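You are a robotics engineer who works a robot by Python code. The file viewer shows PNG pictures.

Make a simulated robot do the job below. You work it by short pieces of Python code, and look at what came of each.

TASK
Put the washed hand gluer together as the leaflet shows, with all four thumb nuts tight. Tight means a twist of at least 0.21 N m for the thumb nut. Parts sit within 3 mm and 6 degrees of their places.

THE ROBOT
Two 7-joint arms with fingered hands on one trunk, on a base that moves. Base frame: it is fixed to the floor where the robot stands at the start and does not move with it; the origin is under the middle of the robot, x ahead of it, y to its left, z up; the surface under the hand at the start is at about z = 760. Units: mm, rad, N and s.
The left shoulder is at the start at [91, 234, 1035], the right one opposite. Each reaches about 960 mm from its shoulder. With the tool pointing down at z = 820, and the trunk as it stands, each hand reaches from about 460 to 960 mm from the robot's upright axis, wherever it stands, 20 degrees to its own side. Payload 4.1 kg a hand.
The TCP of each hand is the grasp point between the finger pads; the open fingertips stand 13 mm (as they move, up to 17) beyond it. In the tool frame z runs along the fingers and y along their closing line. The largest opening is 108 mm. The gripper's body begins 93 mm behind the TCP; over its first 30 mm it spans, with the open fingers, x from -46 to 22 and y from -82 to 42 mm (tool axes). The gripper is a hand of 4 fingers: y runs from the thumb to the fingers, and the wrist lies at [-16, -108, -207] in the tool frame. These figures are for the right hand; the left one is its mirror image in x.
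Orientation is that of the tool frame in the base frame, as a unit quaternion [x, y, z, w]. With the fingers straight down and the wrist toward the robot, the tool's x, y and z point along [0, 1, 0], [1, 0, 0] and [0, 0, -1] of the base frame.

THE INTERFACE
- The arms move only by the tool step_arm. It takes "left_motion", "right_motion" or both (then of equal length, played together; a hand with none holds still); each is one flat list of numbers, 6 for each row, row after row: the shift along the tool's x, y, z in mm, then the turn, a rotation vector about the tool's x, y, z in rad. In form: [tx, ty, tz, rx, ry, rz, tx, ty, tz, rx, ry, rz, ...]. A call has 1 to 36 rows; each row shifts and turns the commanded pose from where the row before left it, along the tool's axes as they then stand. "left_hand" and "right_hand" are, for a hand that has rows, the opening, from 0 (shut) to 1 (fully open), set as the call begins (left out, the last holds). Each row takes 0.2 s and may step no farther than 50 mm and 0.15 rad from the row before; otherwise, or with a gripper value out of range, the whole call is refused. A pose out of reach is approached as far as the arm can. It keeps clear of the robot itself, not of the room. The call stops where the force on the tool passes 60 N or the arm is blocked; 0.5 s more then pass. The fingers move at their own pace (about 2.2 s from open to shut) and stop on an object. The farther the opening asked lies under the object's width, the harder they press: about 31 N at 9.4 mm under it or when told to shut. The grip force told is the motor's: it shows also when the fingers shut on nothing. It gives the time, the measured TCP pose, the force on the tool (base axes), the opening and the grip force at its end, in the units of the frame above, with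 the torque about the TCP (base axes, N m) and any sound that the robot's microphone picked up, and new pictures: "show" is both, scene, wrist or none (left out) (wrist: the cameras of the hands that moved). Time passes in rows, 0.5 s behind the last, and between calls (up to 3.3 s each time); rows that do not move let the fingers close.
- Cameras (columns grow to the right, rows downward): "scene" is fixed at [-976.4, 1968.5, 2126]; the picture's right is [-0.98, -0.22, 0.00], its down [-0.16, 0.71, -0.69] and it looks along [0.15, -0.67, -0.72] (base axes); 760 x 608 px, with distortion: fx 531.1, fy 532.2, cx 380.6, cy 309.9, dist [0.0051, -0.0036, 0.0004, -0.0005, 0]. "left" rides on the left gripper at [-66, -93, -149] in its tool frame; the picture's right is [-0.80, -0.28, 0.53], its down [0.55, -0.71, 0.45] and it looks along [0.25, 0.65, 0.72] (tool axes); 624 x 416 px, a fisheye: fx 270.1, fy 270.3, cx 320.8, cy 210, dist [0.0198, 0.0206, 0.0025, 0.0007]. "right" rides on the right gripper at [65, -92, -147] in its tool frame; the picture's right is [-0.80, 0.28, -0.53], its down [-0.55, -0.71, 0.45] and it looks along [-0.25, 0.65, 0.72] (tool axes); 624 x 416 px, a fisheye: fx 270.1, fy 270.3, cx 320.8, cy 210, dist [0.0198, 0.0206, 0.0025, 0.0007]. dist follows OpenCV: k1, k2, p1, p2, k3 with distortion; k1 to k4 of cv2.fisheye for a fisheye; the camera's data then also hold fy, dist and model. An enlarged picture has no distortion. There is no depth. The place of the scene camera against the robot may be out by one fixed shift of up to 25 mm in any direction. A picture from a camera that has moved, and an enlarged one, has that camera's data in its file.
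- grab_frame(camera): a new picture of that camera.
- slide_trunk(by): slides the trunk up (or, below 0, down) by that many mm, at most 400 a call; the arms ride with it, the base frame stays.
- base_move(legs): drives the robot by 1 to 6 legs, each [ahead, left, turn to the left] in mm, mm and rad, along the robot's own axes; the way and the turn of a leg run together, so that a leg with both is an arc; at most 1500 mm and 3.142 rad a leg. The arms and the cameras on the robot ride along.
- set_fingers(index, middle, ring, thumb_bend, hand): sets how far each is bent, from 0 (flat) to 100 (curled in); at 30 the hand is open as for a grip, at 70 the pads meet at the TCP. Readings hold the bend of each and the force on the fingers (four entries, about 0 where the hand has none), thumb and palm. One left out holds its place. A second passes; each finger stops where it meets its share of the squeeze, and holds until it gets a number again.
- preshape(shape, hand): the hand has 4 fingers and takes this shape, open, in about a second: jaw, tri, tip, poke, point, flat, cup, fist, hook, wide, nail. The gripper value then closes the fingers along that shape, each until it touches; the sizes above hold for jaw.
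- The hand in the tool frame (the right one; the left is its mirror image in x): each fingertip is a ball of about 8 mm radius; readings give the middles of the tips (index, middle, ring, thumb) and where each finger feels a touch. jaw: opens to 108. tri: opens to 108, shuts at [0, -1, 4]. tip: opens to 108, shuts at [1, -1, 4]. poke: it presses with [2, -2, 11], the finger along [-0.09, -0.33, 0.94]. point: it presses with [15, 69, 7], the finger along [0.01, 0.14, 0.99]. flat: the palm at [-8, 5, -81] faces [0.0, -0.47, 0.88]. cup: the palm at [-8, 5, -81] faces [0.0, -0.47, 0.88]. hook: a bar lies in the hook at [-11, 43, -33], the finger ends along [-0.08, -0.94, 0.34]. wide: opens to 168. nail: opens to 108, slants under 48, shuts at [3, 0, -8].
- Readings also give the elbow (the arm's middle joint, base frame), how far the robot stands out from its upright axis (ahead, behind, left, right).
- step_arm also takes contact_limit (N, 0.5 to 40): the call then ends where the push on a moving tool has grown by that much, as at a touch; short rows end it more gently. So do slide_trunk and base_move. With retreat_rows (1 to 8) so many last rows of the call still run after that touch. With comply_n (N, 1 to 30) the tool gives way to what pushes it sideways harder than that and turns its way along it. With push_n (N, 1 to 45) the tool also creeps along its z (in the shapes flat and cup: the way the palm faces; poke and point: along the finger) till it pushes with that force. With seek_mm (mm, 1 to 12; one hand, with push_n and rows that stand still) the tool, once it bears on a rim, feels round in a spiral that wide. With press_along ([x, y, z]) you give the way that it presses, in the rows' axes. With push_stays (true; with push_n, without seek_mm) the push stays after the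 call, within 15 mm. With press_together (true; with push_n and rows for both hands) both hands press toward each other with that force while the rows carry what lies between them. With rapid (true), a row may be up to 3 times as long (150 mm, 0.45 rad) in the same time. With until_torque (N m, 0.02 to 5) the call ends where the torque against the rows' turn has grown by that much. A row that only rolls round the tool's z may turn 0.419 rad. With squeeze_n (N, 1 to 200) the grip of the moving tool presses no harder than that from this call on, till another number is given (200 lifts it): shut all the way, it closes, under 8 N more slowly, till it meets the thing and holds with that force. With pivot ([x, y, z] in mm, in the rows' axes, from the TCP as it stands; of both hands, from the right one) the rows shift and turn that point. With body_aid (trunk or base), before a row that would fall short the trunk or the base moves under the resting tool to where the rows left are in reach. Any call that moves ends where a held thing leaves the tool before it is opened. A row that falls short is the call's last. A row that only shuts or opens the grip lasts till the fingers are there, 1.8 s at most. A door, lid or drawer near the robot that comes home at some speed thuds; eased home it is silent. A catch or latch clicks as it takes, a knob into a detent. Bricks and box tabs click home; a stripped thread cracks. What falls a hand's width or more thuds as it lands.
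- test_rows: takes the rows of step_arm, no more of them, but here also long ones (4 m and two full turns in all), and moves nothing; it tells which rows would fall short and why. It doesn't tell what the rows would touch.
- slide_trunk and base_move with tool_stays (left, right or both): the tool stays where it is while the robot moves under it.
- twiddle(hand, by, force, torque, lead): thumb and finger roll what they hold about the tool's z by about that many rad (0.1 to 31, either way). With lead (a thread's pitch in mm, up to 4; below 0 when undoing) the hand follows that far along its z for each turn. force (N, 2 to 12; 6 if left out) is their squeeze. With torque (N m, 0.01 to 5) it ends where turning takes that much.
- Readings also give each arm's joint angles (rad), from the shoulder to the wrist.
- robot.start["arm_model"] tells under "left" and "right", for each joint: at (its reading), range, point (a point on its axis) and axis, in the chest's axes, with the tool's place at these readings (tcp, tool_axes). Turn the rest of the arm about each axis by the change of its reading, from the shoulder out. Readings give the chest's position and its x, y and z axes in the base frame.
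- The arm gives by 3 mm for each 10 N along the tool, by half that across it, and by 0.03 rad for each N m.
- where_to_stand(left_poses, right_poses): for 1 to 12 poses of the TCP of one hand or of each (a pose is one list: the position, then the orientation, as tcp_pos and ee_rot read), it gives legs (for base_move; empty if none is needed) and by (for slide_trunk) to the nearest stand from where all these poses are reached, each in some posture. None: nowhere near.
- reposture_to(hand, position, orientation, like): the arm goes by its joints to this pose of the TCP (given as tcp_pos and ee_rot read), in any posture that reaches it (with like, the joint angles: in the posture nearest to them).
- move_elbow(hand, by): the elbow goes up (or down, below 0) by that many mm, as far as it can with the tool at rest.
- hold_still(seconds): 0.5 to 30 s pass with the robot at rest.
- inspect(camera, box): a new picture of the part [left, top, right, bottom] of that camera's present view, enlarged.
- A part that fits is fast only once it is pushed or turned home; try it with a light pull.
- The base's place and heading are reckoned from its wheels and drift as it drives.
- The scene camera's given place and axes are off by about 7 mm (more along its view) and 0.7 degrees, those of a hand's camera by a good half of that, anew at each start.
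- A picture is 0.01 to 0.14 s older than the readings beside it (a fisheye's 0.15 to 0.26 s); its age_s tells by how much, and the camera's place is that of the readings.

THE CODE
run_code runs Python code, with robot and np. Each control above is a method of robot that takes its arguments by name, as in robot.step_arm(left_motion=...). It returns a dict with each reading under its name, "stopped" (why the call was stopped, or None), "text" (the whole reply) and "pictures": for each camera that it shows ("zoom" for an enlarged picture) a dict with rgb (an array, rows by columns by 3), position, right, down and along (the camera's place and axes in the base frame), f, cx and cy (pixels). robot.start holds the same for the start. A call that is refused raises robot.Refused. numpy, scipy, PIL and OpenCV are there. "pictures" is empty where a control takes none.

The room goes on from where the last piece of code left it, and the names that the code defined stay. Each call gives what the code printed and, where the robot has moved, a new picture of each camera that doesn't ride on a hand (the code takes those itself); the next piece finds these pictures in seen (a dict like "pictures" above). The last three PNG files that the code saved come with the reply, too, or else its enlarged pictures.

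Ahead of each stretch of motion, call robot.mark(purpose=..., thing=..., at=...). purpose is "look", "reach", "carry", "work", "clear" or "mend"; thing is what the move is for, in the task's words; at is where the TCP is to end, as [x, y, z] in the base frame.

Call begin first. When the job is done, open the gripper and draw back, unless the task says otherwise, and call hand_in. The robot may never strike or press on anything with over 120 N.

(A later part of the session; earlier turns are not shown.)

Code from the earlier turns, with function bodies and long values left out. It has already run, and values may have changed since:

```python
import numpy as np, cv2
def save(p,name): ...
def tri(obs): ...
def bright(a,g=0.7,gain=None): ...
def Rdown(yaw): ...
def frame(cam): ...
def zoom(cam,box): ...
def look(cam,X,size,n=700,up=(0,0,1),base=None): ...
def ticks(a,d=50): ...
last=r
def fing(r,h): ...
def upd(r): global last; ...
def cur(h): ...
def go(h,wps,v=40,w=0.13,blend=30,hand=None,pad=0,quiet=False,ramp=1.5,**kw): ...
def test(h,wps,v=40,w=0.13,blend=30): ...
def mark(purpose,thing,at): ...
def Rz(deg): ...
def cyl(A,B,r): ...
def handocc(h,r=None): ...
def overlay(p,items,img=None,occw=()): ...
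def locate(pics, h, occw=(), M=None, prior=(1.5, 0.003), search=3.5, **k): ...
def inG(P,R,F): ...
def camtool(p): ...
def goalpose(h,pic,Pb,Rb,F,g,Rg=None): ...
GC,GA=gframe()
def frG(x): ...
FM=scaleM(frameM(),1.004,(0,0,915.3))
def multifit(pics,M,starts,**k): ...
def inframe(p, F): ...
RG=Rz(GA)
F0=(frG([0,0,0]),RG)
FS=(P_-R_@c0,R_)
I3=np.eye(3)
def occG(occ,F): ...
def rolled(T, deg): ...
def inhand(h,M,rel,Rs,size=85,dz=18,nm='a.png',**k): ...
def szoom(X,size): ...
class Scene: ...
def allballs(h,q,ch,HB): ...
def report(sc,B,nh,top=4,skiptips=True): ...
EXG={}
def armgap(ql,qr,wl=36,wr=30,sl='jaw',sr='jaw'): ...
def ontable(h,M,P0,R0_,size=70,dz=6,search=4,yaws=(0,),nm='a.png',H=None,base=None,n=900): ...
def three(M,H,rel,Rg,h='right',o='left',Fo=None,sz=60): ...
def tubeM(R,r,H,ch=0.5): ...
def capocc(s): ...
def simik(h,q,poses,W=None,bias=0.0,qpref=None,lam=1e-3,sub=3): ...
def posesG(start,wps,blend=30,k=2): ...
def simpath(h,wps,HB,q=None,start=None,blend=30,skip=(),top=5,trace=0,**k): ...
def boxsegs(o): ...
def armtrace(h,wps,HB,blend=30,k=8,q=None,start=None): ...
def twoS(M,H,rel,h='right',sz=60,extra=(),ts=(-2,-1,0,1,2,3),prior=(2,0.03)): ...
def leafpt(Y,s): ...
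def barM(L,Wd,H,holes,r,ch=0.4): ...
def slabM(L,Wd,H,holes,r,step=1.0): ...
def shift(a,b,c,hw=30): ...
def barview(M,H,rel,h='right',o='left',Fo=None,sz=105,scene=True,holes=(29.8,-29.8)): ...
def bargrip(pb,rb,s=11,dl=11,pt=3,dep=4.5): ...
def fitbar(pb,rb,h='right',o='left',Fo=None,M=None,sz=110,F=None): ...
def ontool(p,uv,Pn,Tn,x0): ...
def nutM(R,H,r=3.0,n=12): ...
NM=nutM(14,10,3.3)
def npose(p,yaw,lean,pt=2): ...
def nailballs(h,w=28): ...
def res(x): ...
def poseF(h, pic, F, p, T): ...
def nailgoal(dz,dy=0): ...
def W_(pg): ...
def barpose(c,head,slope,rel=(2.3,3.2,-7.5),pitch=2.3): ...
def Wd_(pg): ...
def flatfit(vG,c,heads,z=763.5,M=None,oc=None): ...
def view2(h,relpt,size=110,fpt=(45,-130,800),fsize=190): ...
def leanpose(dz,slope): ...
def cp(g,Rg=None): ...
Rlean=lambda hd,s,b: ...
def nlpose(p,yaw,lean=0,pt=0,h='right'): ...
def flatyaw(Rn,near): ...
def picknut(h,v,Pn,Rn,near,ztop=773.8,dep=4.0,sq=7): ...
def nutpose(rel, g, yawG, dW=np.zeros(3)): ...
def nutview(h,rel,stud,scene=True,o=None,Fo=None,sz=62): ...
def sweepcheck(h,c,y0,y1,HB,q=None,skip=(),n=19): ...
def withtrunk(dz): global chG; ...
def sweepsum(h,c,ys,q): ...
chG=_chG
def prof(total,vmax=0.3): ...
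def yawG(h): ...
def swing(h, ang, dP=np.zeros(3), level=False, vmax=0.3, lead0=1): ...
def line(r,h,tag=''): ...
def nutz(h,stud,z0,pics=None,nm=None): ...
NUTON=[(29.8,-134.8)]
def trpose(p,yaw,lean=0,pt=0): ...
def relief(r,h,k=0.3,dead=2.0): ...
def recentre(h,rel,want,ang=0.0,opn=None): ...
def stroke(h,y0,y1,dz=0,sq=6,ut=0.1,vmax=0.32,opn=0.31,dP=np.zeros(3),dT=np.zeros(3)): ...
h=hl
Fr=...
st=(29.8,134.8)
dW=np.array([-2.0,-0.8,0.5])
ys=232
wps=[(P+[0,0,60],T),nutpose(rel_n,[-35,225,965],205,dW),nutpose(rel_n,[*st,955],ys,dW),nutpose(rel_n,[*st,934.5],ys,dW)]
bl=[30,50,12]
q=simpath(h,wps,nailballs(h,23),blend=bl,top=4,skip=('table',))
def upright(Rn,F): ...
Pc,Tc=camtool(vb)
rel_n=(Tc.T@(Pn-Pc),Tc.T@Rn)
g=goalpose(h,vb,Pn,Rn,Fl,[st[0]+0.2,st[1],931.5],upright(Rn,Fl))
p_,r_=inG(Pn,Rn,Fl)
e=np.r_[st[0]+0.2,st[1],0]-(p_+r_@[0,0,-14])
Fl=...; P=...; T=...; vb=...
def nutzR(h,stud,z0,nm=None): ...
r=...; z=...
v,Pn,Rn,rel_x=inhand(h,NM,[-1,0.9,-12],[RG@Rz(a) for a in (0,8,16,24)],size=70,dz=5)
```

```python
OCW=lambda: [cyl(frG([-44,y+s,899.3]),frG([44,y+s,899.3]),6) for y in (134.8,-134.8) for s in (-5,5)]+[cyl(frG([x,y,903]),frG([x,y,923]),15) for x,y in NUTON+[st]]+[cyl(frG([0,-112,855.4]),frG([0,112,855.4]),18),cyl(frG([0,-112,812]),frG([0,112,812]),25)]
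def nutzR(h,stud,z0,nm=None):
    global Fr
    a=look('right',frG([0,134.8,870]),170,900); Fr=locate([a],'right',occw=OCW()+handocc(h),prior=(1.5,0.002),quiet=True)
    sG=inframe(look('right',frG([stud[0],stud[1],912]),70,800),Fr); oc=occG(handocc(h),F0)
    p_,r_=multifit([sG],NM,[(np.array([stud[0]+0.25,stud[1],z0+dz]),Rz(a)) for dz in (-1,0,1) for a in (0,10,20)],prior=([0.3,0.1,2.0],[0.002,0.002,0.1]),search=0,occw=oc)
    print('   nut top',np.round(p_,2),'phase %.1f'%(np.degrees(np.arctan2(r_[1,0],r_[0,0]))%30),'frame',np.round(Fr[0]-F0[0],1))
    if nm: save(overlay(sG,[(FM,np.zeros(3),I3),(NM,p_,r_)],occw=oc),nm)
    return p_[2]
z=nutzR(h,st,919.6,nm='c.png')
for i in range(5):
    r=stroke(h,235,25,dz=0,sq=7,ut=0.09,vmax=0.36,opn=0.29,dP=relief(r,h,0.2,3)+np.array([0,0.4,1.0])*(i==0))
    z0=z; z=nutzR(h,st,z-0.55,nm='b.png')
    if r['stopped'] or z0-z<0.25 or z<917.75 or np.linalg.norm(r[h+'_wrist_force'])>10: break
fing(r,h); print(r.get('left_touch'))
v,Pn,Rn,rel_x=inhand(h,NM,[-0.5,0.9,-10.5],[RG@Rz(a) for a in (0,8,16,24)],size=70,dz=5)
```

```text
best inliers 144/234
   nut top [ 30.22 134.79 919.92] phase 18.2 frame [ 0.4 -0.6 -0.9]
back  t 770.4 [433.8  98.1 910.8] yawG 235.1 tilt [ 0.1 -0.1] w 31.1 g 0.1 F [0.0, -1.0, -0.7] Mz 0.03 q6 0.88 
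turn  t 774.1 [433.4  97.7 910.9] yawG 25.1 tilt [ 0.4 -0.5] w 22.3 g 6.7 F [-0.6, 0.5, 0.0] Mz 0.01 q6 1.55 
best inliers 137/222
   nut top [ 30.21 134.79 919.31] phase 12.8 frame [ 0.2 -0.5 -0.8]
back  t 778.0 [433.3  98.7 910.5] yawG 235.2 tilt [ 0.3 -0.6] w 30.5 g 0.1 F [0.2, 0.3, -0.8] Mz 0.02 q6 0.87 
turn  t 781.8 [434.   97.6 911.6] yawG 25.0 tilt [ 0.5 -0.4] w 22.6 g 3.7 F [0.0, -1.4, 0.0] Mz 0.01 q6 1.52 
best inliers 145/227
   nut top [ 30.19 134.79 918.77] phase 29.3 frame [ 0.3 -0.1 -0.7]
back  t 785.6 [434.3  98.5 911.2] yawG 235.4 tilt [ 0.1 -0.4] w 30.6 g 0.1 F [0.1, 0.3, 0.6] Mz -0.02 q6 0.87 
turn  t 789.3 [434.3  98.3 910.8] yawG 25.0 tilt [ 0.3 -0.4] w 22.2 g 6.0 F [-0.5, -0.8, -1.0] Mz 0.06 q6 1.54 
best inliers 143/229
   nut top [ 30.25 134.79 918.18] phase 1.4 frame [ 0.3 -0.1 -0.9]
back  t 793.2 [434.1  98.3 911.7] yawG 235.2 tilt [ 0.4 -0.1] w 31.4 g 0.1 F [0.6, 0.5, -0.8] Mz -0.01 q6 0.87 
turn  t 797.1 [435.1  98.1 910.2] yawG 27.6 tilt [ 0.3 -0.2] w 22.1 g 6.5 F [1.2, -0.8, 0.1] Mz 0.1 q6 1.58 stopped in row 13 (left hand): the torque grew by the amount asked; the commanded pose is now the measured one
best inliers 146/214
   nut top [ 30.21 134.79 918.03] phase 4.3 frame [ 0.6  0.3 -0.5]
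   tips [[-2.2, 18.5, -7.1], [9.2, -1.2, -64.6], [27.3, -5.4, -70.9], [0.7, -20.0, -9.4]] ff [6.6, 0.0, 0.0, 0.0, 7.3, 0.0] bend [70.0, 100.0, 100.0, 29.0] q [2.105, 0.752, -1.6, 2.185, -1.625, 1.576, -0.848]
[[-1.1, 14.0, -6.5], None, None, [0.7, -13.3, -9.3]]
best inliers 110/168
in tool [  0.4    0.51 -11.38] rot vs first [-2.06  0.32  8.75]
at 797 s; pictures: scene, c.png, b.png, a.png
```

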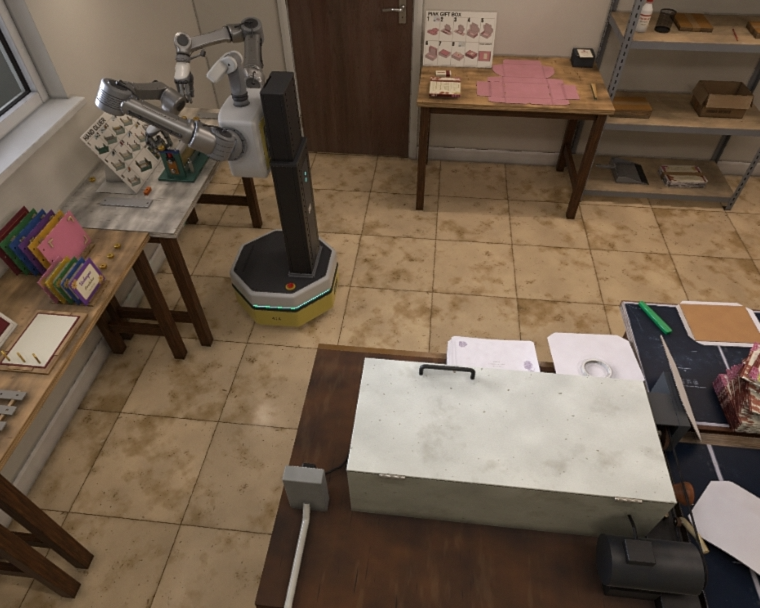

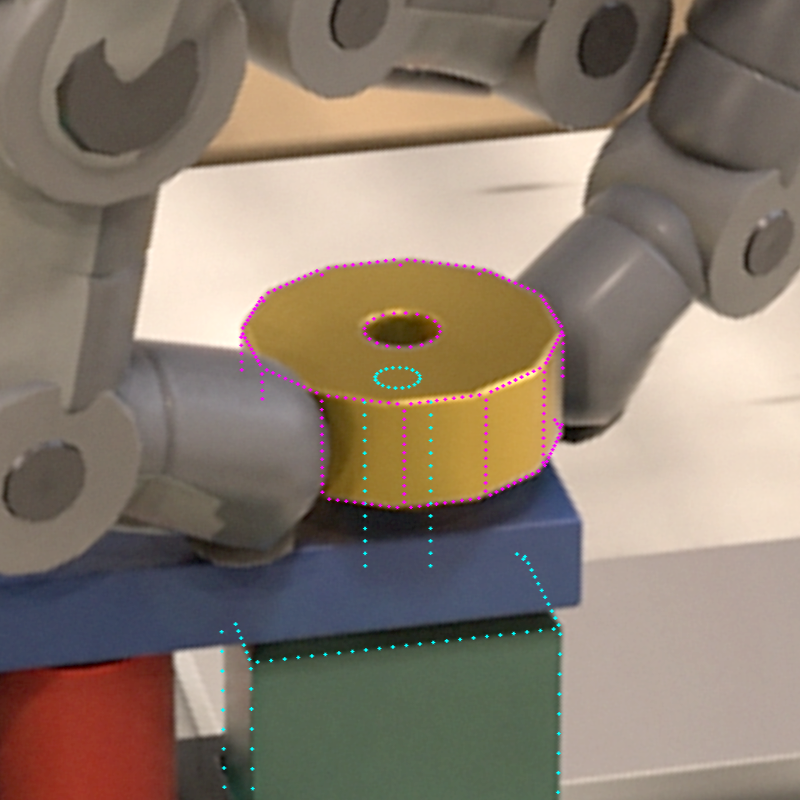

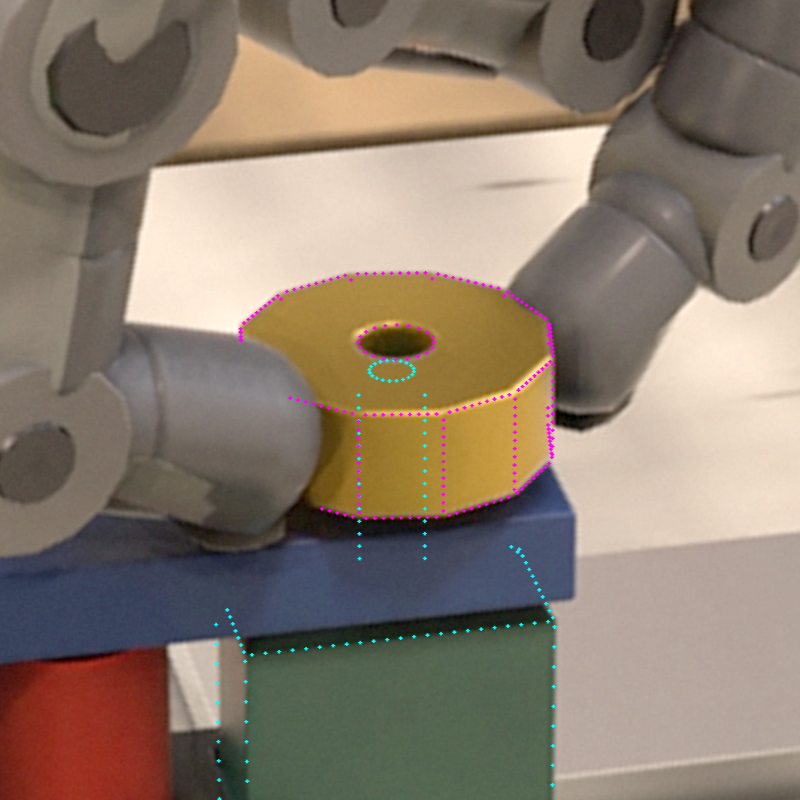

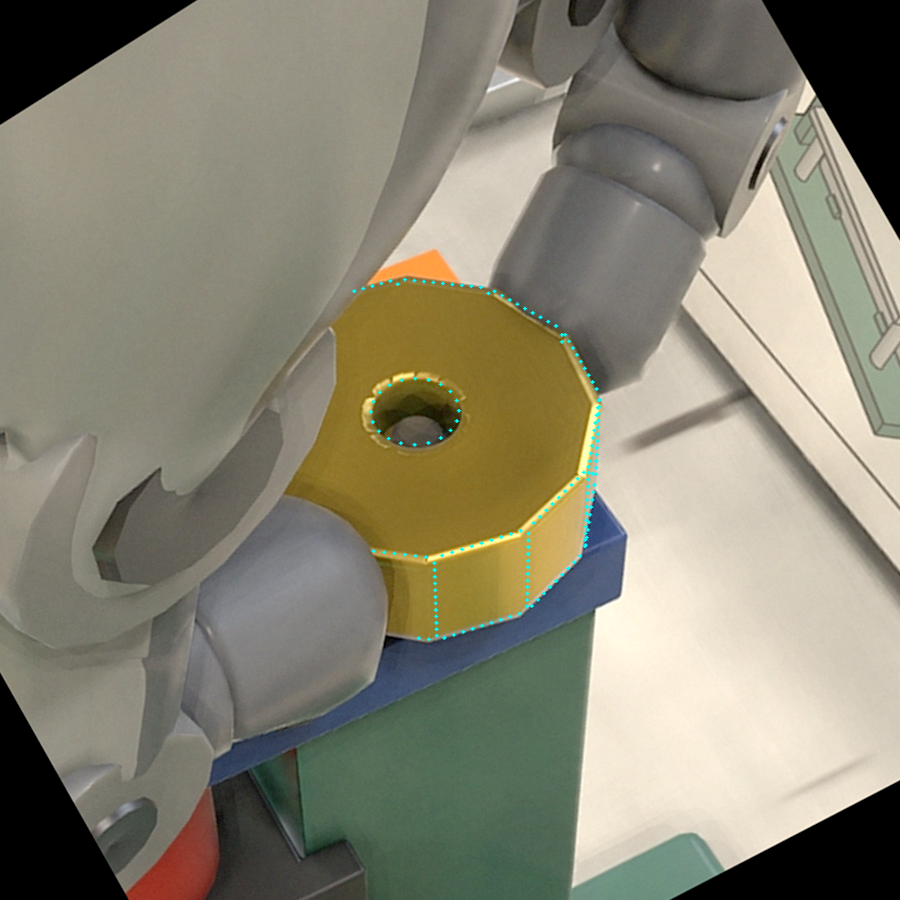

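```python
NUTON.append((29.8,134.8)); EXG['nLB']=(np.array([29.8,134.8,910.6]),I3,np.array([13,13,7.]))
pf=np.array([388.7,184,766.5]); HBn=nailballs(h,38)
print(np.round(rolled(Rdown(258),-29)[:,2],2))
for yw,ln in ((258,-29),(258,-22),(270,-25),(248,-25),(270,-18),(280,-22),(262,-15)):
    pe=nlpose(pf,yw,ln,0,h); q=simik(h,[1.65,0.84,-2.2,1.25,0.2,0.6,0.7],[inG(*pe,F0)]*15)[-1]
    P_,T_,B,pts=allballs(h,q,chG(),HBn); sc_=Scene(('table',))
    print(yw,ln,np.round(q,2),'arm',[(d,n) for d,n,j in report(sc_,B[len(HBn):],0,3)],'hand',report(sc_,B[:len(HBn)],len(HBn),4))
s_=szoom(frG([388.7,184,775]),260); save(bright(s_),'a.png')
sG=inframe(szoom(frG([388.7,184,766]),90),FS)
p_,r_=multifit([sG],NM,[(np.array([388.7,184,770.3]),Rz(a)) for a in (0,10,20)],prior=([3,3,0.3],[0.002,0.002,0.1]),search=4); print(np.round(p_,1),np.degrees(np.arctan2(r_[1,0],r_[0,0]))%30)
save(overlay(sG,[(NM,p_,r_)]),'b.png')
```

```text
[ 0.47 -0.1  -0.87]
258 -29 [ 1.65  0.69 -2.22  1.09  0.24  0.63  0.75] arm [(35.4, 'leaflet'), (46.6, 'sill'), (48.6, 'wall')] hand [(13.7, 'wall', 29), (22.3, 'prop', 49), (30.0, 'prop2', 50), (32.4, 'foot', 6)]
258 -22 [ 1.67  0.61 -2.33  0.94  0.27  0.81  0.86] arm [(26.3, 'wall'), (36.0, 'sill'), (47.4, 'leaflet')] hand [(9.1, 'wall', 29), (32.6, 'prop', 49), (34.0, 'sill', 56), (35.1, 'foot', 4)]
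270 -25 [ 1.7   0.69 -2.28  1.17  0.28  0.48  0.93] arm [(18.0, 'leaflet'), (44.7, 'sill'), (60.0, 'wall')] hand [(9.8, 'wall', 25), (15.8, 'leaflet', 56), (30.6, 'prop', 51), (32.8, 'prop2', 51)]
248 -25 [ 1.62  0.59 -2.3   0.83  0.24  0.96  0.72] arm [(14.4, 'wall'), (39.4, 'sill'), (61.4, 'leaflet')] hand [(5.2, 'wall', 54), (26.2, 'prop', 49), (27.8, 'foot', 4), (33.7, 'prop2', 49)]
270 -18 [ 1.72  0.62 -2.38  1.03  0.31  0.67  1.05] arm [(32.7, 'sill'), (34.0, 'leaflet'), (36.6, 'wall')] hand [(5.1, 'wall', 25), (30.6, 'sill', 56), (31.8, 'leaflet', 56), (42.5, 'prop', 50)]
280 -22 [ 1.75  0.68 -2.34  1.23  0.32  0.36  1.08] arm [(6.4, 'leaflet'), (44.8, 'sill'), (62.5, 'prop')] hand [(3.1, 'wall', 25), (4.3, 'leaflet', 56), (33.1, 'prop', 51), (34.0, 'prop2', 52)]
262 -15 [ 1.68  0.54 -2.43  0.82  0.32  0.92  1.01] arm [(11.0, 'wall'), (30.3, 'sill'), (48.2, 'leaflet')] hand [(0.1, 'wall', 54), (28.2, 'sill', 56), (40.1, 'foot', 3), (44.3, 'prop', 49)]
best inliers 131/292
[384.7 188.2 770.2] 22.600697542185973
at 797 s; pictures: a.png, b.png
```

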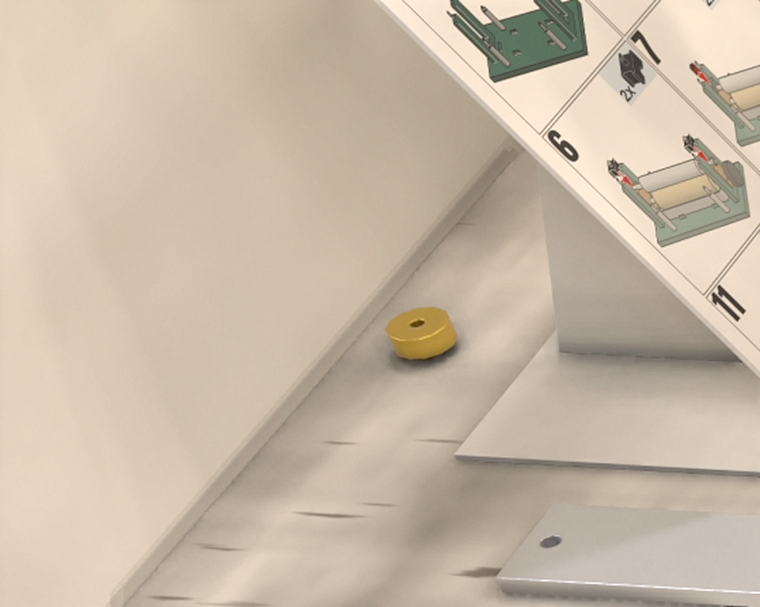

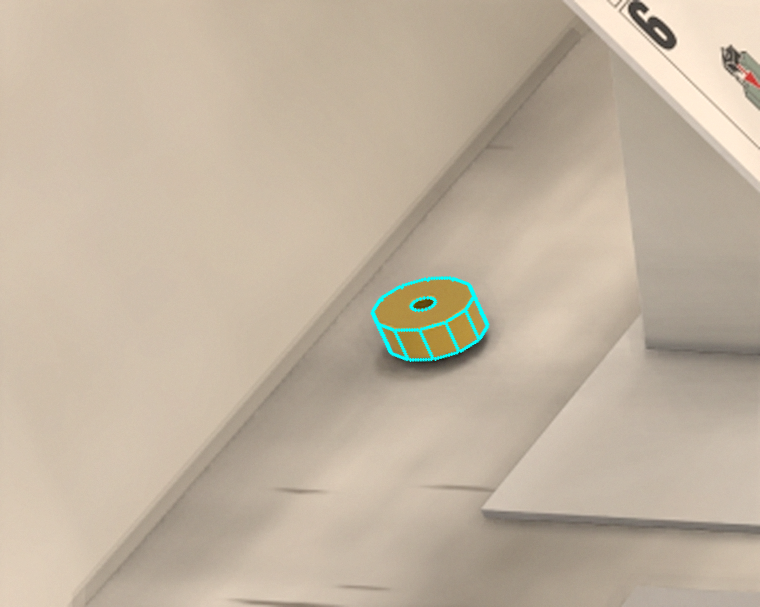

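```python
pf=np.array([386.5,186,766.5])
for yw,ln in ((248,-31),(250,-30),(252,-29),(250,-34)):
    pe=nlpose(pf,yw,ln,0,h); q=simik(h,[1.65,0.84,-2.2,1.25,0.2,0.6,0.7],[inG(*pe,F0)]*15)[-1]
    P_,T_,B,pts=allballs(h,q,chG(),HBn); sc_=Scene(('table',))
    print(yw,ln,np.round(q,2),'arm',[(d,n) for d,n,j in report(sc_,B[len(HBn):],0,3)],'hand',report(sc_,B[:len(HBn)],len(HBn),4))
P,T=cur(h); yw,ln=250,-30
wps=[(P+[0,0,45],T),nlpose([90,290,980],125,0,0,h),nlpose([230,370,900],215,-12,0,h),nlpose([375,330,810],yw,ln,0,h),nlpose(pf+[-3,15,36],yw,ln,0,h),nlpose(pf,yw,ln,0,h)]
bl=[25,80,70,50,10]
q=simpath(h,wps,HBn,blend=bl,top=8,skip=('table','nLB'))
armtrace(h,wps,HBn,blend=bl,k=16)
```

```text
248 -31 [ 1.61  0.67 -2.2   0.98  0.21  0.81  0.62] arm [(34.4, 'wall'), (47.7, 'sill'), (53.5, 'leaflet')] hand [(9.5, 'wall', 37), (15.7, 'prop', 49), (24.2, 'foot', 4), (24.2, 'prop2', 49)]
250 -30 [ 1.62  0.67 -2.21  0.99  0.22  0.78  0.65] arm [(36.1, 'wall'), (46.3, 'sill'), (50.3, 'leaflet')] hand [(11.1, 'wall', 37), (17.3, 'prop', 49), (25.6, 'prop2', 49), (25.7, 'foot', 4)]
252 -29 [ 1.63  0.67 -2.23  1.01  0.22  0.76  0.69] arm [(37.6, 'wall'), (44.9, 'sill'), (47.2, 'leaflet')] hand [(12.7, 'wall', 37), (19.0, 'prop', 49), (27.1, 'prop2', 49), (27.2, 'foot', 4)]
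250 -34 [ 1.6   0.72 -2.15  1.07  0.2   0.7   0.58] arm [(46.6, 'leaflet'), (47.7, 'wall'), (54.1, 'sill')] hand [(11.4, 'wall', 37), (11.8, 'prop', 49), (20.8, 'prop2', 49), (24.4, 'foot', 4)]
clear [(-18.9, 'sill', 56, [330, 342, 833]), (4.3, 'barL', 34, [30, 133, 906]), (11.1, 'wall', 37, [391, 185, 761]), (13.2, 'cards', 'arm8', [367, 322, 810]), (13.8, 'post+1+1', 0, [30, 133, 906]), (15.1, 'stud+1+1', 0, [30, 133, 906]), (16.7, 'stud-1+1', 37, [30, 133, 906]), (17.3, 'prop', 49, [391, 184, 760])] margin 0.07 err 0.0 [ 1.48  0.7  -1.89  0.9  -0.19  0.84  0.86]
[ 30 133 906] [ 2.1   0.75 -1.61  2.17 -1.63  1.57 -0.86] arm [(162.2, 'stud-1+1'), (170.8, 'barL')] hand [(2.2, 'nLB', 34), (4.3, 'barL', 34), (13.8, 'post+1+1', 0)]
[ 30 133 933] [ 2.13  0.78 -1.58  2.15 -1.58  1.59 -0.91] arm [(188.2, 'stud-1+1'), (197.3, 'barL')] hand [(17.7, 'nLB', 34), (26.1, 'stud+1+1', 0), (30.0, 'barL', 34)]
[ 43 168 955] [ 2.16  0.82 -1.64  2.05 -1.44  1.72 -0.74] arm [(207.4, 'stud-1+1'), (210.3, 'nLB')] hand [(38.3, 'nLB', 34), (41.4, 'stud+1+1', 34), (52.5, 'barL', 34)]
[ 82 258 964] [ 2.1   0.9  -1.84  1.74 -1.13  1.91 -0.23] arm [(165.2, 'leaflet'), (170.4, 'sill')] hand [(92.3, 'nLB', 37), (102.8, 'barL', 37), (105.2, 'stud+1+1', 37)]
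[162 330 931] [ 1.9   0.99 -2.    1.27 -0.73  1.87  0.26] arm [(33.1, 'sill'), (91.5, 'leaflet')] hand [(51.3, 'leaflet', 37), (58.6, 'sill', 56), (117.1, 'wall', 56)]
[234 357 890] [ 1.72  1.03 -2.01  1.04 -0.41  1.64  0.65] arm [(2.5, 'sill'), (61.8, 'cards')] hand [(0.7, 'sill', 56), (45.4, 'leaflet', 25), (72.6, 'wall', 56)]
[320 344 839] [ 1.58  0.98 -1.95  0.93 -0.27  1.31  0.71] arm [(-15.8, 'sill'), (26.2, 'cards')] hand [(-17.6, 'sill', 56), (51.4, 'leaflet', 44), (54.4, 'wall', 56)]
[378 303 804] [ 1.5   0.91 -1.88  0.94 -0.19  0.99  0.79] arm [(6.1, 'sill'), (23.6, 'cards')] hand [(4.1, 'sill', 56), (24.0, 'wall', 37), (50.3, 'foot', 3)]
[387 221 797] [ 1.53  0.79 -1.89  0.95 -0.2   0.89  0.87] arm [(9.9, 'sill'), (40.5, 'wall')] hand [(7.9, 'sill', 56), (15.5, 'wall', 37), (30.9, 'prop', 8)]
[389 196 788] [ 1.52  0.75 -1.89  0.94 -0.19  0.86  0.88] arm [(18.6, 'sill'), (38.4, 'wall')] hand [(13.4, 'wall', 37), (16.6, 'sill', 56), (23.3, 'prop', 49)]
[391 184 760] [ 1.48  0.7  -1.89  0.9  -0.19  0.84  0.86] arm [(36.1, 'wall'), (46.3, 'sill')] hand [(11.1, 'wall', 37), (17.3, 'prop', 49), (25.6, 'prop2', 49)]
[391 184 760] [ 1.48  0.7  -1.89  0.9  -0.19  0.84  0.86] arm [(36.1, 'wall'), (46.3, 'sill')] hand [(11.1, 'wall', 37), (17.3, 'prop', 49), (25.6, 'prop2', 49)]
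at 797 s; pictures: none, as the robot has not moved
```

```python
yw,ln=251,-30
wps=[(P+[0,0,45],T),nlpose([60,300,965],125,0,0,h),nlpose([150,355,835],228,-20,0,h),nlpose([345,345,788],yw,ln-3,0,h),nlpose(pf+[-3,45,22],yw,ln,0,h),nlpose(pf+[-1,0,21],yw,ln,0,h)]
bl=[25,80,70,60,20]
q=simpath(h,wps,HBn,blend=bl,top=9,skip=('nLB','barL','post+1+1','stud+1+1','stud-1+1'))
armtrace(h,wps,HBn,blend=bl,k=20)
test(h,wps,v=36,w=0.13,blend=bl)
```

```text
clear [(-13.8, 'cards', 'arm8', [336, 333, 786]), (12.9, 'wall', 37, [390, 184, 781]), (19.6, 'post-1+1', 35, [30, 133, 906]), (21.5, 'table', 0, [390, 184, 781]), (22.2, 'prop', 49, [390, 196, 781]), (23.2, 'sill', 56, [388, 220, 781]), (24.2, 'prop2', 49, [390, 197, 781]), (24.4, 'foot', 3, [359, 308, 782]), (29.5, 'plateL', 0, [289, 346, 796])] margin 0.13 err 0.0 [ 1.55  0.72 -1.96  0.96 -0.12  0.81  0.86]
[ 30 133 906] [ 2.1   0.75 -1.61  2.17 -1.63  1.57 -0.86] arm [(162.2, 'stud-1+1'), (170.8, 'barL')] hand [(2.2, 'nLB', 34), (4.3, 'barL', 34), (13.8, 'post+1+1', 0)]
[ 30 136 942] [ 2.14  0.8  -1.57  2.15 -1.57  1.59 -0.94] arm [(197.0, 'stud-1+1'), (206.2, 'barL')] hand [(26.4, 'nLB', 34), (33.3, 'stud+1+1', 34), (37.1, 'stud-1+1', 37)]
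[ 43 205 953] [ 2.15  0.85 -1.71  2.   -1.32  1.79 -0.51] arm [(202.3, 'nLB'), (204.4, 'stud-1+1')] hand [(40.7, 'nLB', 37), (45.7, 'stud+1+1', 37), (55.3, 'barL', 37)]
[105 326 893] [ 1.88  1.14 -2.    1.57 -0.72  1.64  0.39] arm [(86.3, 'sill'), (100.6, 'leaflet')] hand [(72.5, 'leaflet', 37), (110.3, 'sill', 56), (125.3, 'plateL', 0)]
[162 347 836] [ 1.68  1.31 -2.01  1.57 -0.41  1.15  0.75] arm [(16.0, 'cards'), (114.2, 'sill')] hand [(57.1, 'leaflet', 25), (69.4, 'plateL', 0), (71.6, 'cards', 57)]
[284 346 797] [ 1.52  1.16 -1.95  1.3  -0.24  0.95  0.69] arm [(-11.6, 'cards'), (63.7, 'sill')] hand [(29.7, 'plateL', 0), (48.0, 'leaflet', 44), (52.6, 'foot', 3)]
[372 276 782] [ 1.5   0.9  -1.93  1.05 -0.14  0.85  0.76] arm [(30.4, 'cards'), (32.7, 'sill')] hand [(27.9, 'foot', 3), (30.7, 'wall', 37), (30.7, 'sill', 56)]
[388 223 782] [ 1.53  0.78 -1.95  0.96 -0.12  0.85  0.82] arm [(25.3, 'sill'), (41.7, 'wall')] hand [(15.3, 'wall', 37), (23.3, 'sill', 56), (28.2, 'prop', 8)]
[390 184 781] [ 1.55  0.72 -1.96  0.96 -0.12  0.81  0.86] arm [(25.7, 'sill'), (38.7, 'leaflet')] hand [(12.9, 'wall', 37), (22.6, 'prop', 49), (23.7, 'sill', 56)]
[390 184 781] [ 1.55  0.72 -1.96  0.96 -0.12  0.81  0.86] arm [(25.7, 'sill'), (38.7, 'leaflet')] hand [(12.9, 'wall', 37), (22.6, 'prop', 49), (23.7, 'sill', 56)]
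every row is in reach
left fingertips at the last pose, as now bent (base frame): [[778.0, 183.0, 791.0], [764.0, 208.0, 846.0], [777.0, 208.0, 861.0], [787.0, 221.0, 794.0]]
at 797 s; pictures: scene
```

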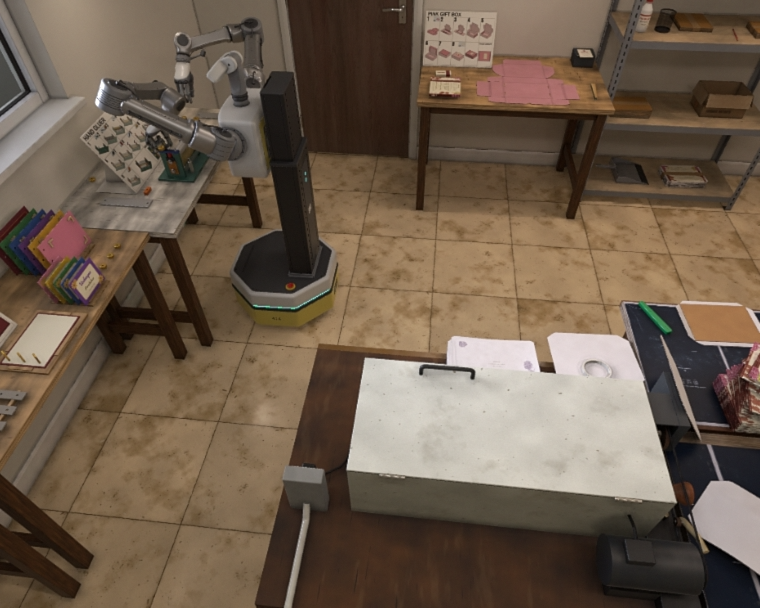

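```python
ca=szoom(frG([230,680,860]),520); cb=look('right',frG([230,640,860]),600,900)
save(ticks(bright(ca)),'a.png'); save(ticks(bright(cb)),'b.png'); cc=frame('left'); save(ticks(cv2.resize(bright(cc),None,fx=1.5,fy=1.5)),'c.png')
```

```text
at 797 s; pictures: a.png, b.png, c.png
```

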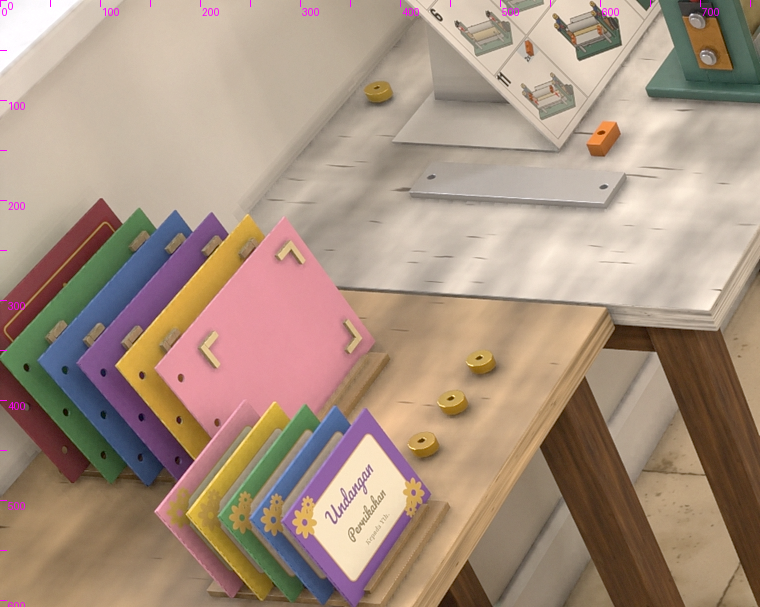

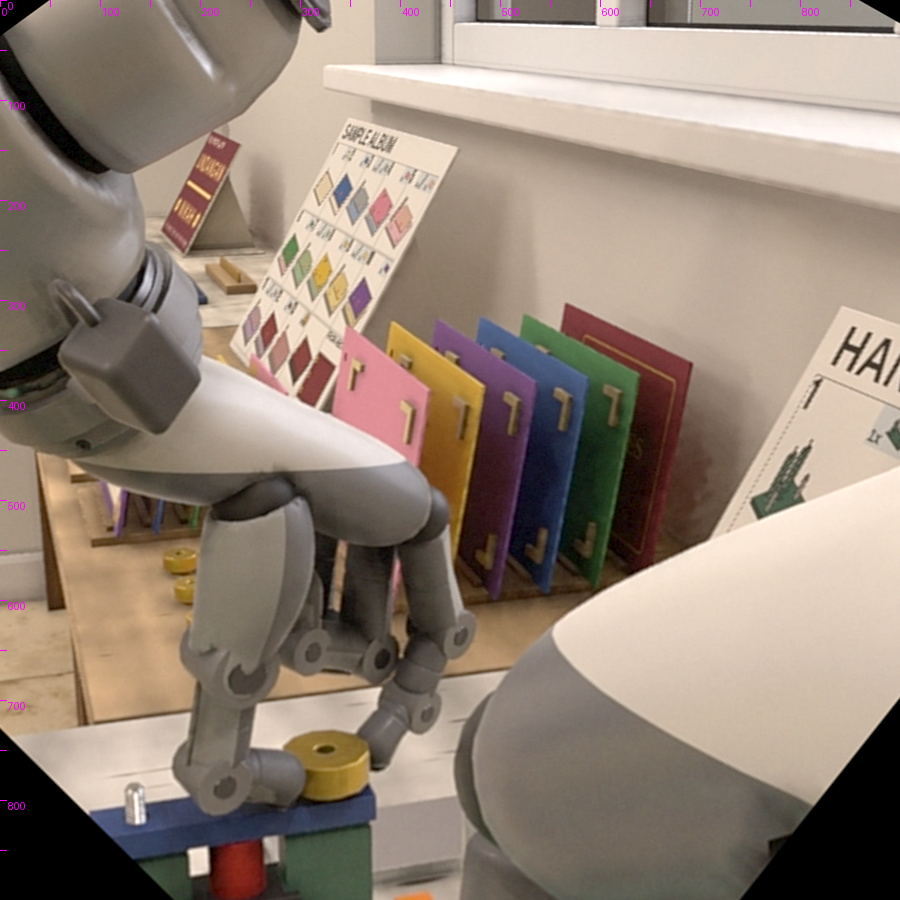

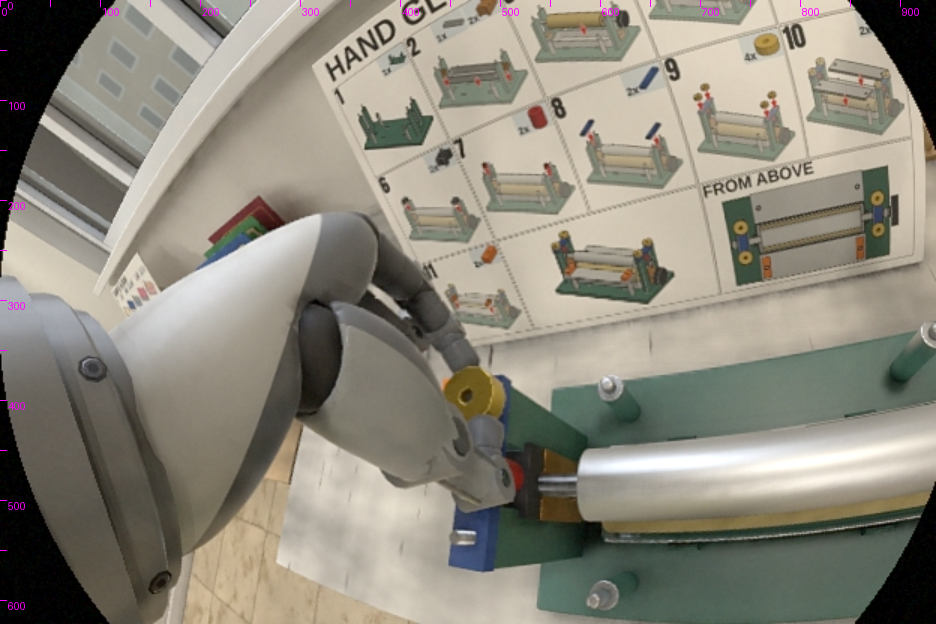

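```python
caG=inframe(ca,FS); cbG=inframe(cb,Fr)
for a,b in (((101,199),(692,364)),((285,216),(429,390)),((139,208),(638,375)),((247,214),(484,384))):
    print(np.round(tri([(caG,a),(cbG,b)])[0],0),np.round(tri([(caG,a),(cbG,b)])[1],1))
z1=zoom('left',[455,95,625,205]); save(bright(z1),'a.png')
z2=zoom('left',[515,15,623,105]); save(bright(z2),'b.png')
z3=zoom('left',[280,140,460,230]); save(bright(z3),'c.png')
```

```text
[387. 602. 916.] [0.6 0.6]
[205. 604. 911.] [0.9 0.9]
[349. 605. 910.] [0.5 0.5]
[242. 605. 912.] [1.1 1.1]
Traceback (most recent call last):
  File "code360", line 4, in <module>
    z1=zoom('left',[455,95,625,205]); save(bright(z1),'a.png')
Refused: 625 is not a number from 0 to 624
at 797 s; pictures: none, as the robot has not moved
```

```python
EXG['cards']=(np.array([270,800,835.]),I3,np.array([150,205,90.]))
z1=zoom('left',[455,95,623,205]); save(bright(z1),'a.png')
z2=zoom('left',[515,15,623,105]); save(bright(z2),'b.png')
z3=zoom('left',[280,140,460,230]); save(bright(z3),'c.png')
```

```text
at 797 s; pictures: a.png, b.png, c.png
```

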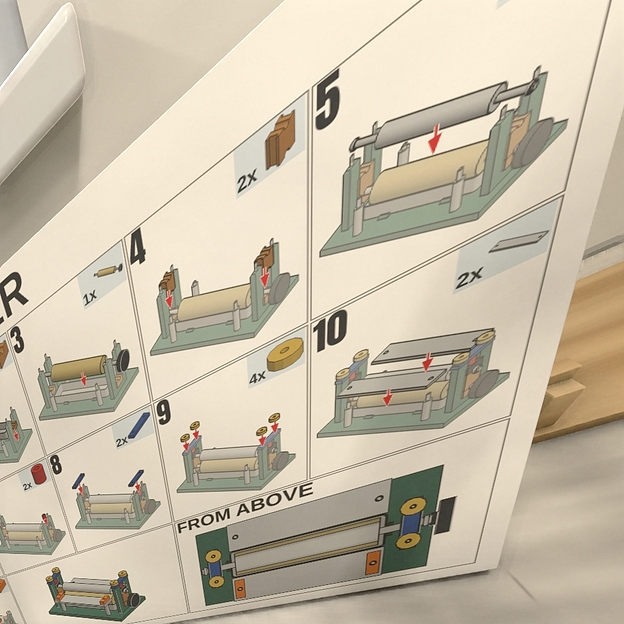

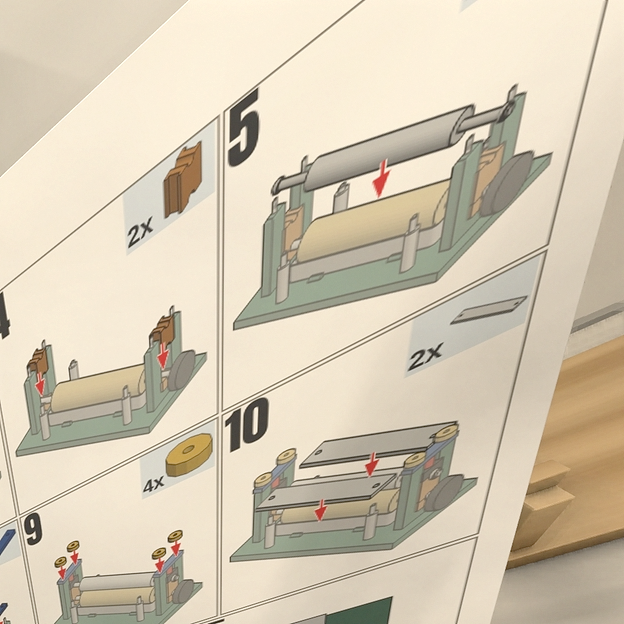

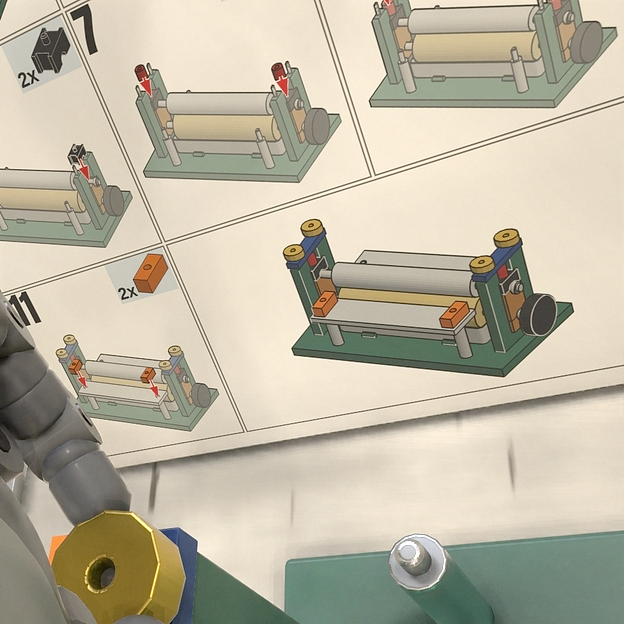

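```python
wps=[(P+[0,0,45],T),nlpose([60,300,965],125,0,0,h),nlpose([150,352,835],228,-20,0,h),nlpose([345,340,789],yw,ln-2,0,h),nlpose([378,275,789],yw,ln,0,h)]
bl=[25,80,70,40]
q=simpath(h,wps,HBn,blend=bl,top=6,skip=('nLB','barL','post+1+1','stud+1+1','stud-1+1'))
mark('reach','fourth thumb nut',nlpose(pf,yw,ln,0,h)[0])
r=upd(robot.step_arm(left_motion=[0]*6,left_hand=0.352))
r=go(h,wps,v=30,w=0.14,blend=bl,ramp=2.5,pad=1); fing(r,h)
q=np.array(r['left_joint angles']); print('sim',np.round(q,2))
armtrace(h,[nlpose(pf+[-3,45,22],yw,ln,0,h),nlpose(pf+[-1,0,21],yw,ln,0,h),nlpose(pf,yw,ln,0,h)],HBn,blend=[20,3],k=30)
v,Pn,Rn=ontable(h,NM,frG([384.7,187,770.2]),RG@Rz(22.6),size=90,dz=5,search=7,yaws=(0,))
save(bright(szoom(frG([340,300,900]),520)),'b.png')
```

```text
clear [(19.6, 'post-1+1', 35, [30, 133, 906]), (20.4, 'wall', 37, [383, 273, 782]), (23.0, 'table', 0, [366, 306, 782]), (23.7, 'sill', 56, [383, 273, 782]), (25.3, 'foot', 3, [361, 314, 782]), (30.2, 'plateL', 0, [289, 342, 796])] margin 0.13 err 0.0 [ 1.5   0.86 -1.94  0.96 -0.13  0.91  0.78]
t 808.3 left P [769.9 278.  786.8] yaw -102.57 z-axis [0.487, -0.111, -0.866] w 38.5 grip 0.1 F [1.2, 0.2, 0.6] M [0.0, 0.0, 0.01] | stopped: None
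   > left joints allow a turn about the tool's z of: [4.189, -4.014]
   rows 39 err [-0.92  2.33  0.05] [-2.6  0.8  5.2]
   tips [[-1.3, 26.8, -7.7], [9.1, -4.4, -51.3], [27.3, -8.5, -59.4], [0.8, -27.1, -8.1]] ff [0.0, 0.0, 0.1, 0.0, 0.0, 0.0] bend [63.0, 93.0, 95.0, 30.0] q [1.515, 0.88, -1.958, 1.002, -0.115, 0.883, 0.768]
sim [ 1.52  0.88 -1.96  1.   -0.12  0.88  0.77]
[382 276 782] [ 1.51  0.86 -1.96  0.97 -0.11  0.9   0.77] arm [(26.2, 'sill'), (48.0, 'wall')] hand [(21.3, 'wall', 37), (24.2, 'sill', 56), (34.1, 'foot', 3)]
[389 208 781] [ 1.54  0.76 -1.97  0.96 -0.11  0.83  0.83] arm [(25.4, 'sill'), (40.4, 'wall')] hand [(14.0, 'wall', 37), (23.3, 'sill', 56), (23.8, 'prop', 49)]
[390 184 775] [ 1.54  0.72 -1.97  0.95 -0.1   0.8   0.85] arm [(31.1, 'sill'), (39.1, 'wall')] hand [(12.7, 'wall', 37), (21.3, 'prop', 49), (25.0, 'prop2', 49)]
[391 184 760] [ 1.52  0.7  -1.96  0.93 -0.1   0.8   0.83] arm [(38.4, 'wall'), (46.5, 'sill')] hand [(11.9, 'wall', 37), (17.5, 'prop', 49), (25.7, 'prop2', 49)]
best inliers 44/86
found [780.48 188.15 775.41] G [382.8 185.4 770.9] shift [-1.67 -1.81  0.67] yaw 31.05 in tool [20.17 85.53 26.59] pic-read [-0.8  0.4  1.3]
at 808 s; pictures: scene, a.png, b.png
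```

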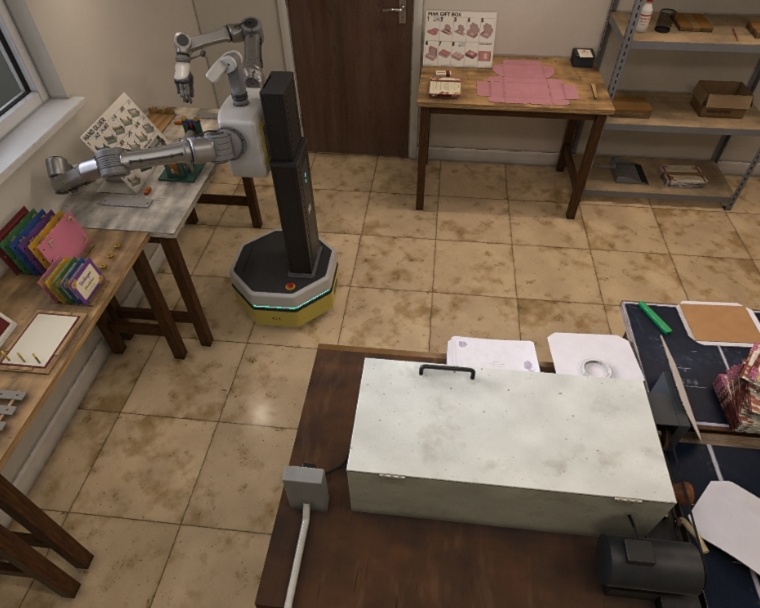

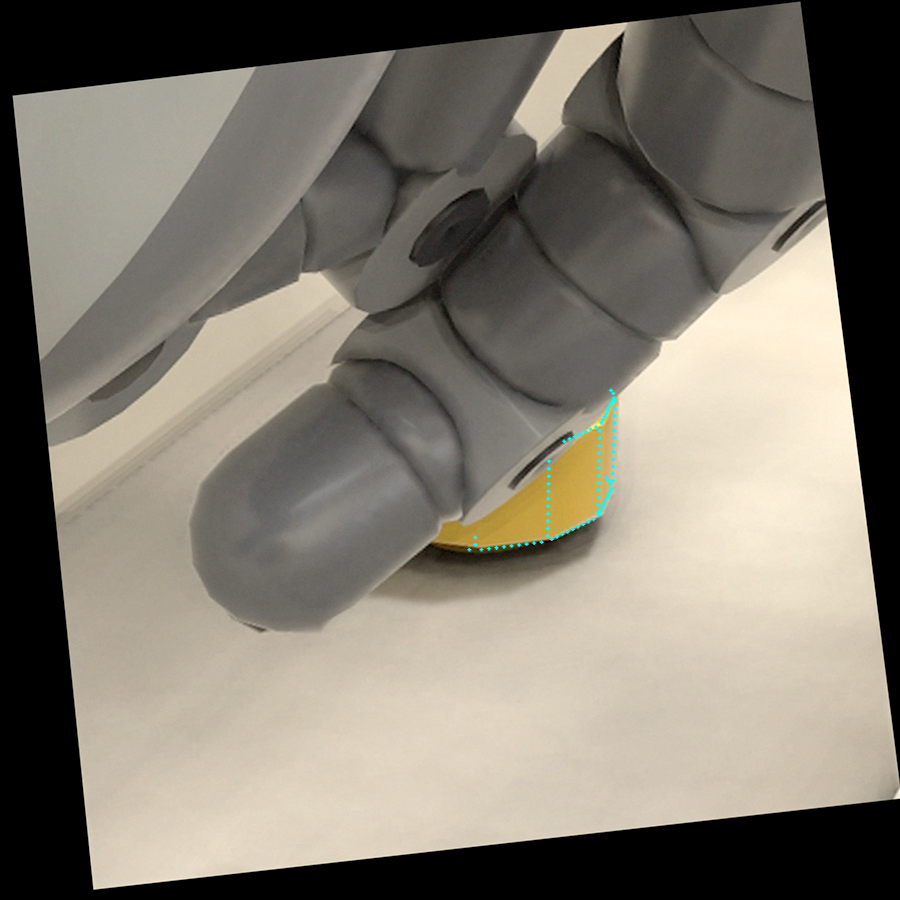

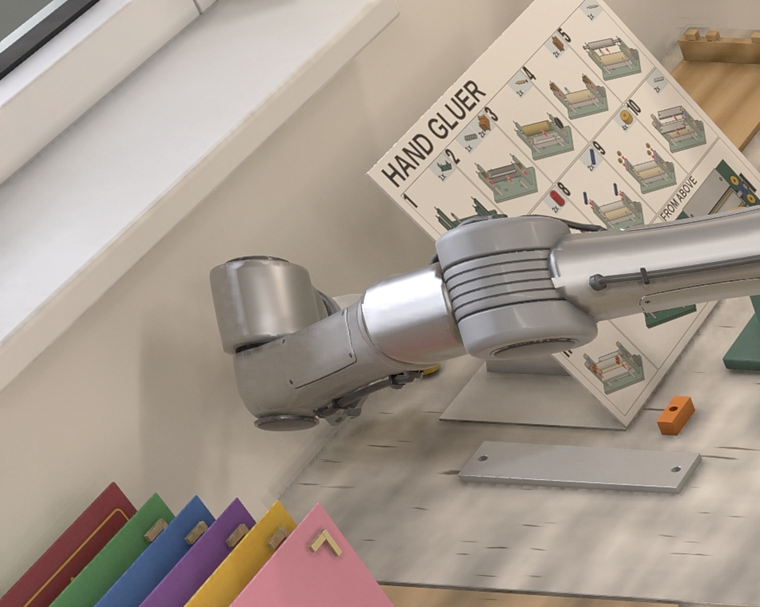

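```python
pf=np.array([383.3,185.7,766.5])
g=nlpose(pf+[0,0,21],250,ln,0,h)
r=go(h,[nlpose(pf+[-2,45,22],250.5,ln,0,h),g],v=9,blend=20,ramp=2,pad=1); fing(r,h)
v,Pn,Rn=ontable(h,NM,Pn,Rn,size=80,dz=5,search=4,yaws=(0,10,20))
print('flats',flatyaw(Rn,256)-GA)
save(bright(szoom(frG([340,250,900]),420)),'b.png')
```

```text
t 811.9 left P [783.7 186.5 784. ] yaw -103.56 z-axis [0.483, -0.115, -0.868] w 38.5 grip 0.0 F [0.6, -0.7, -0.1] M [0.01, -0.02, 0.0] | stopped: None
   > left joints allow a turn about the tool's z of: [4.363, -4.014]
   rows 14 err [-1.95 -0.84 -1.25] [2.5 4.  5.3]
   tips [[-1.3, 26.8, -7.7], [9.1, -4.4, -51.3], [27.3, -8.5, -59.4], [0.8, -27.1, -8.1]] ff [0.0, 0.0, 0.0, 0.1, 0.0, 0.0] bend [63.0, 93.0, 95.0, 30.0] q [1.555, 0.74, -1.969, 0.995, -0.112, 0.796, 0.85]
best inliers 206/277
found [782.13 187.14 774.01] G [384.4 184.2 769.5] shift [ 1.64 -1.01 -1.4 ] yaw 59.43 in tool [-7.36  1.03  8.43] pic-read [0.9 1.1 1. ]
flats 248.29772045760913
at 812 s; pictures: scene, a.png, b.png
```

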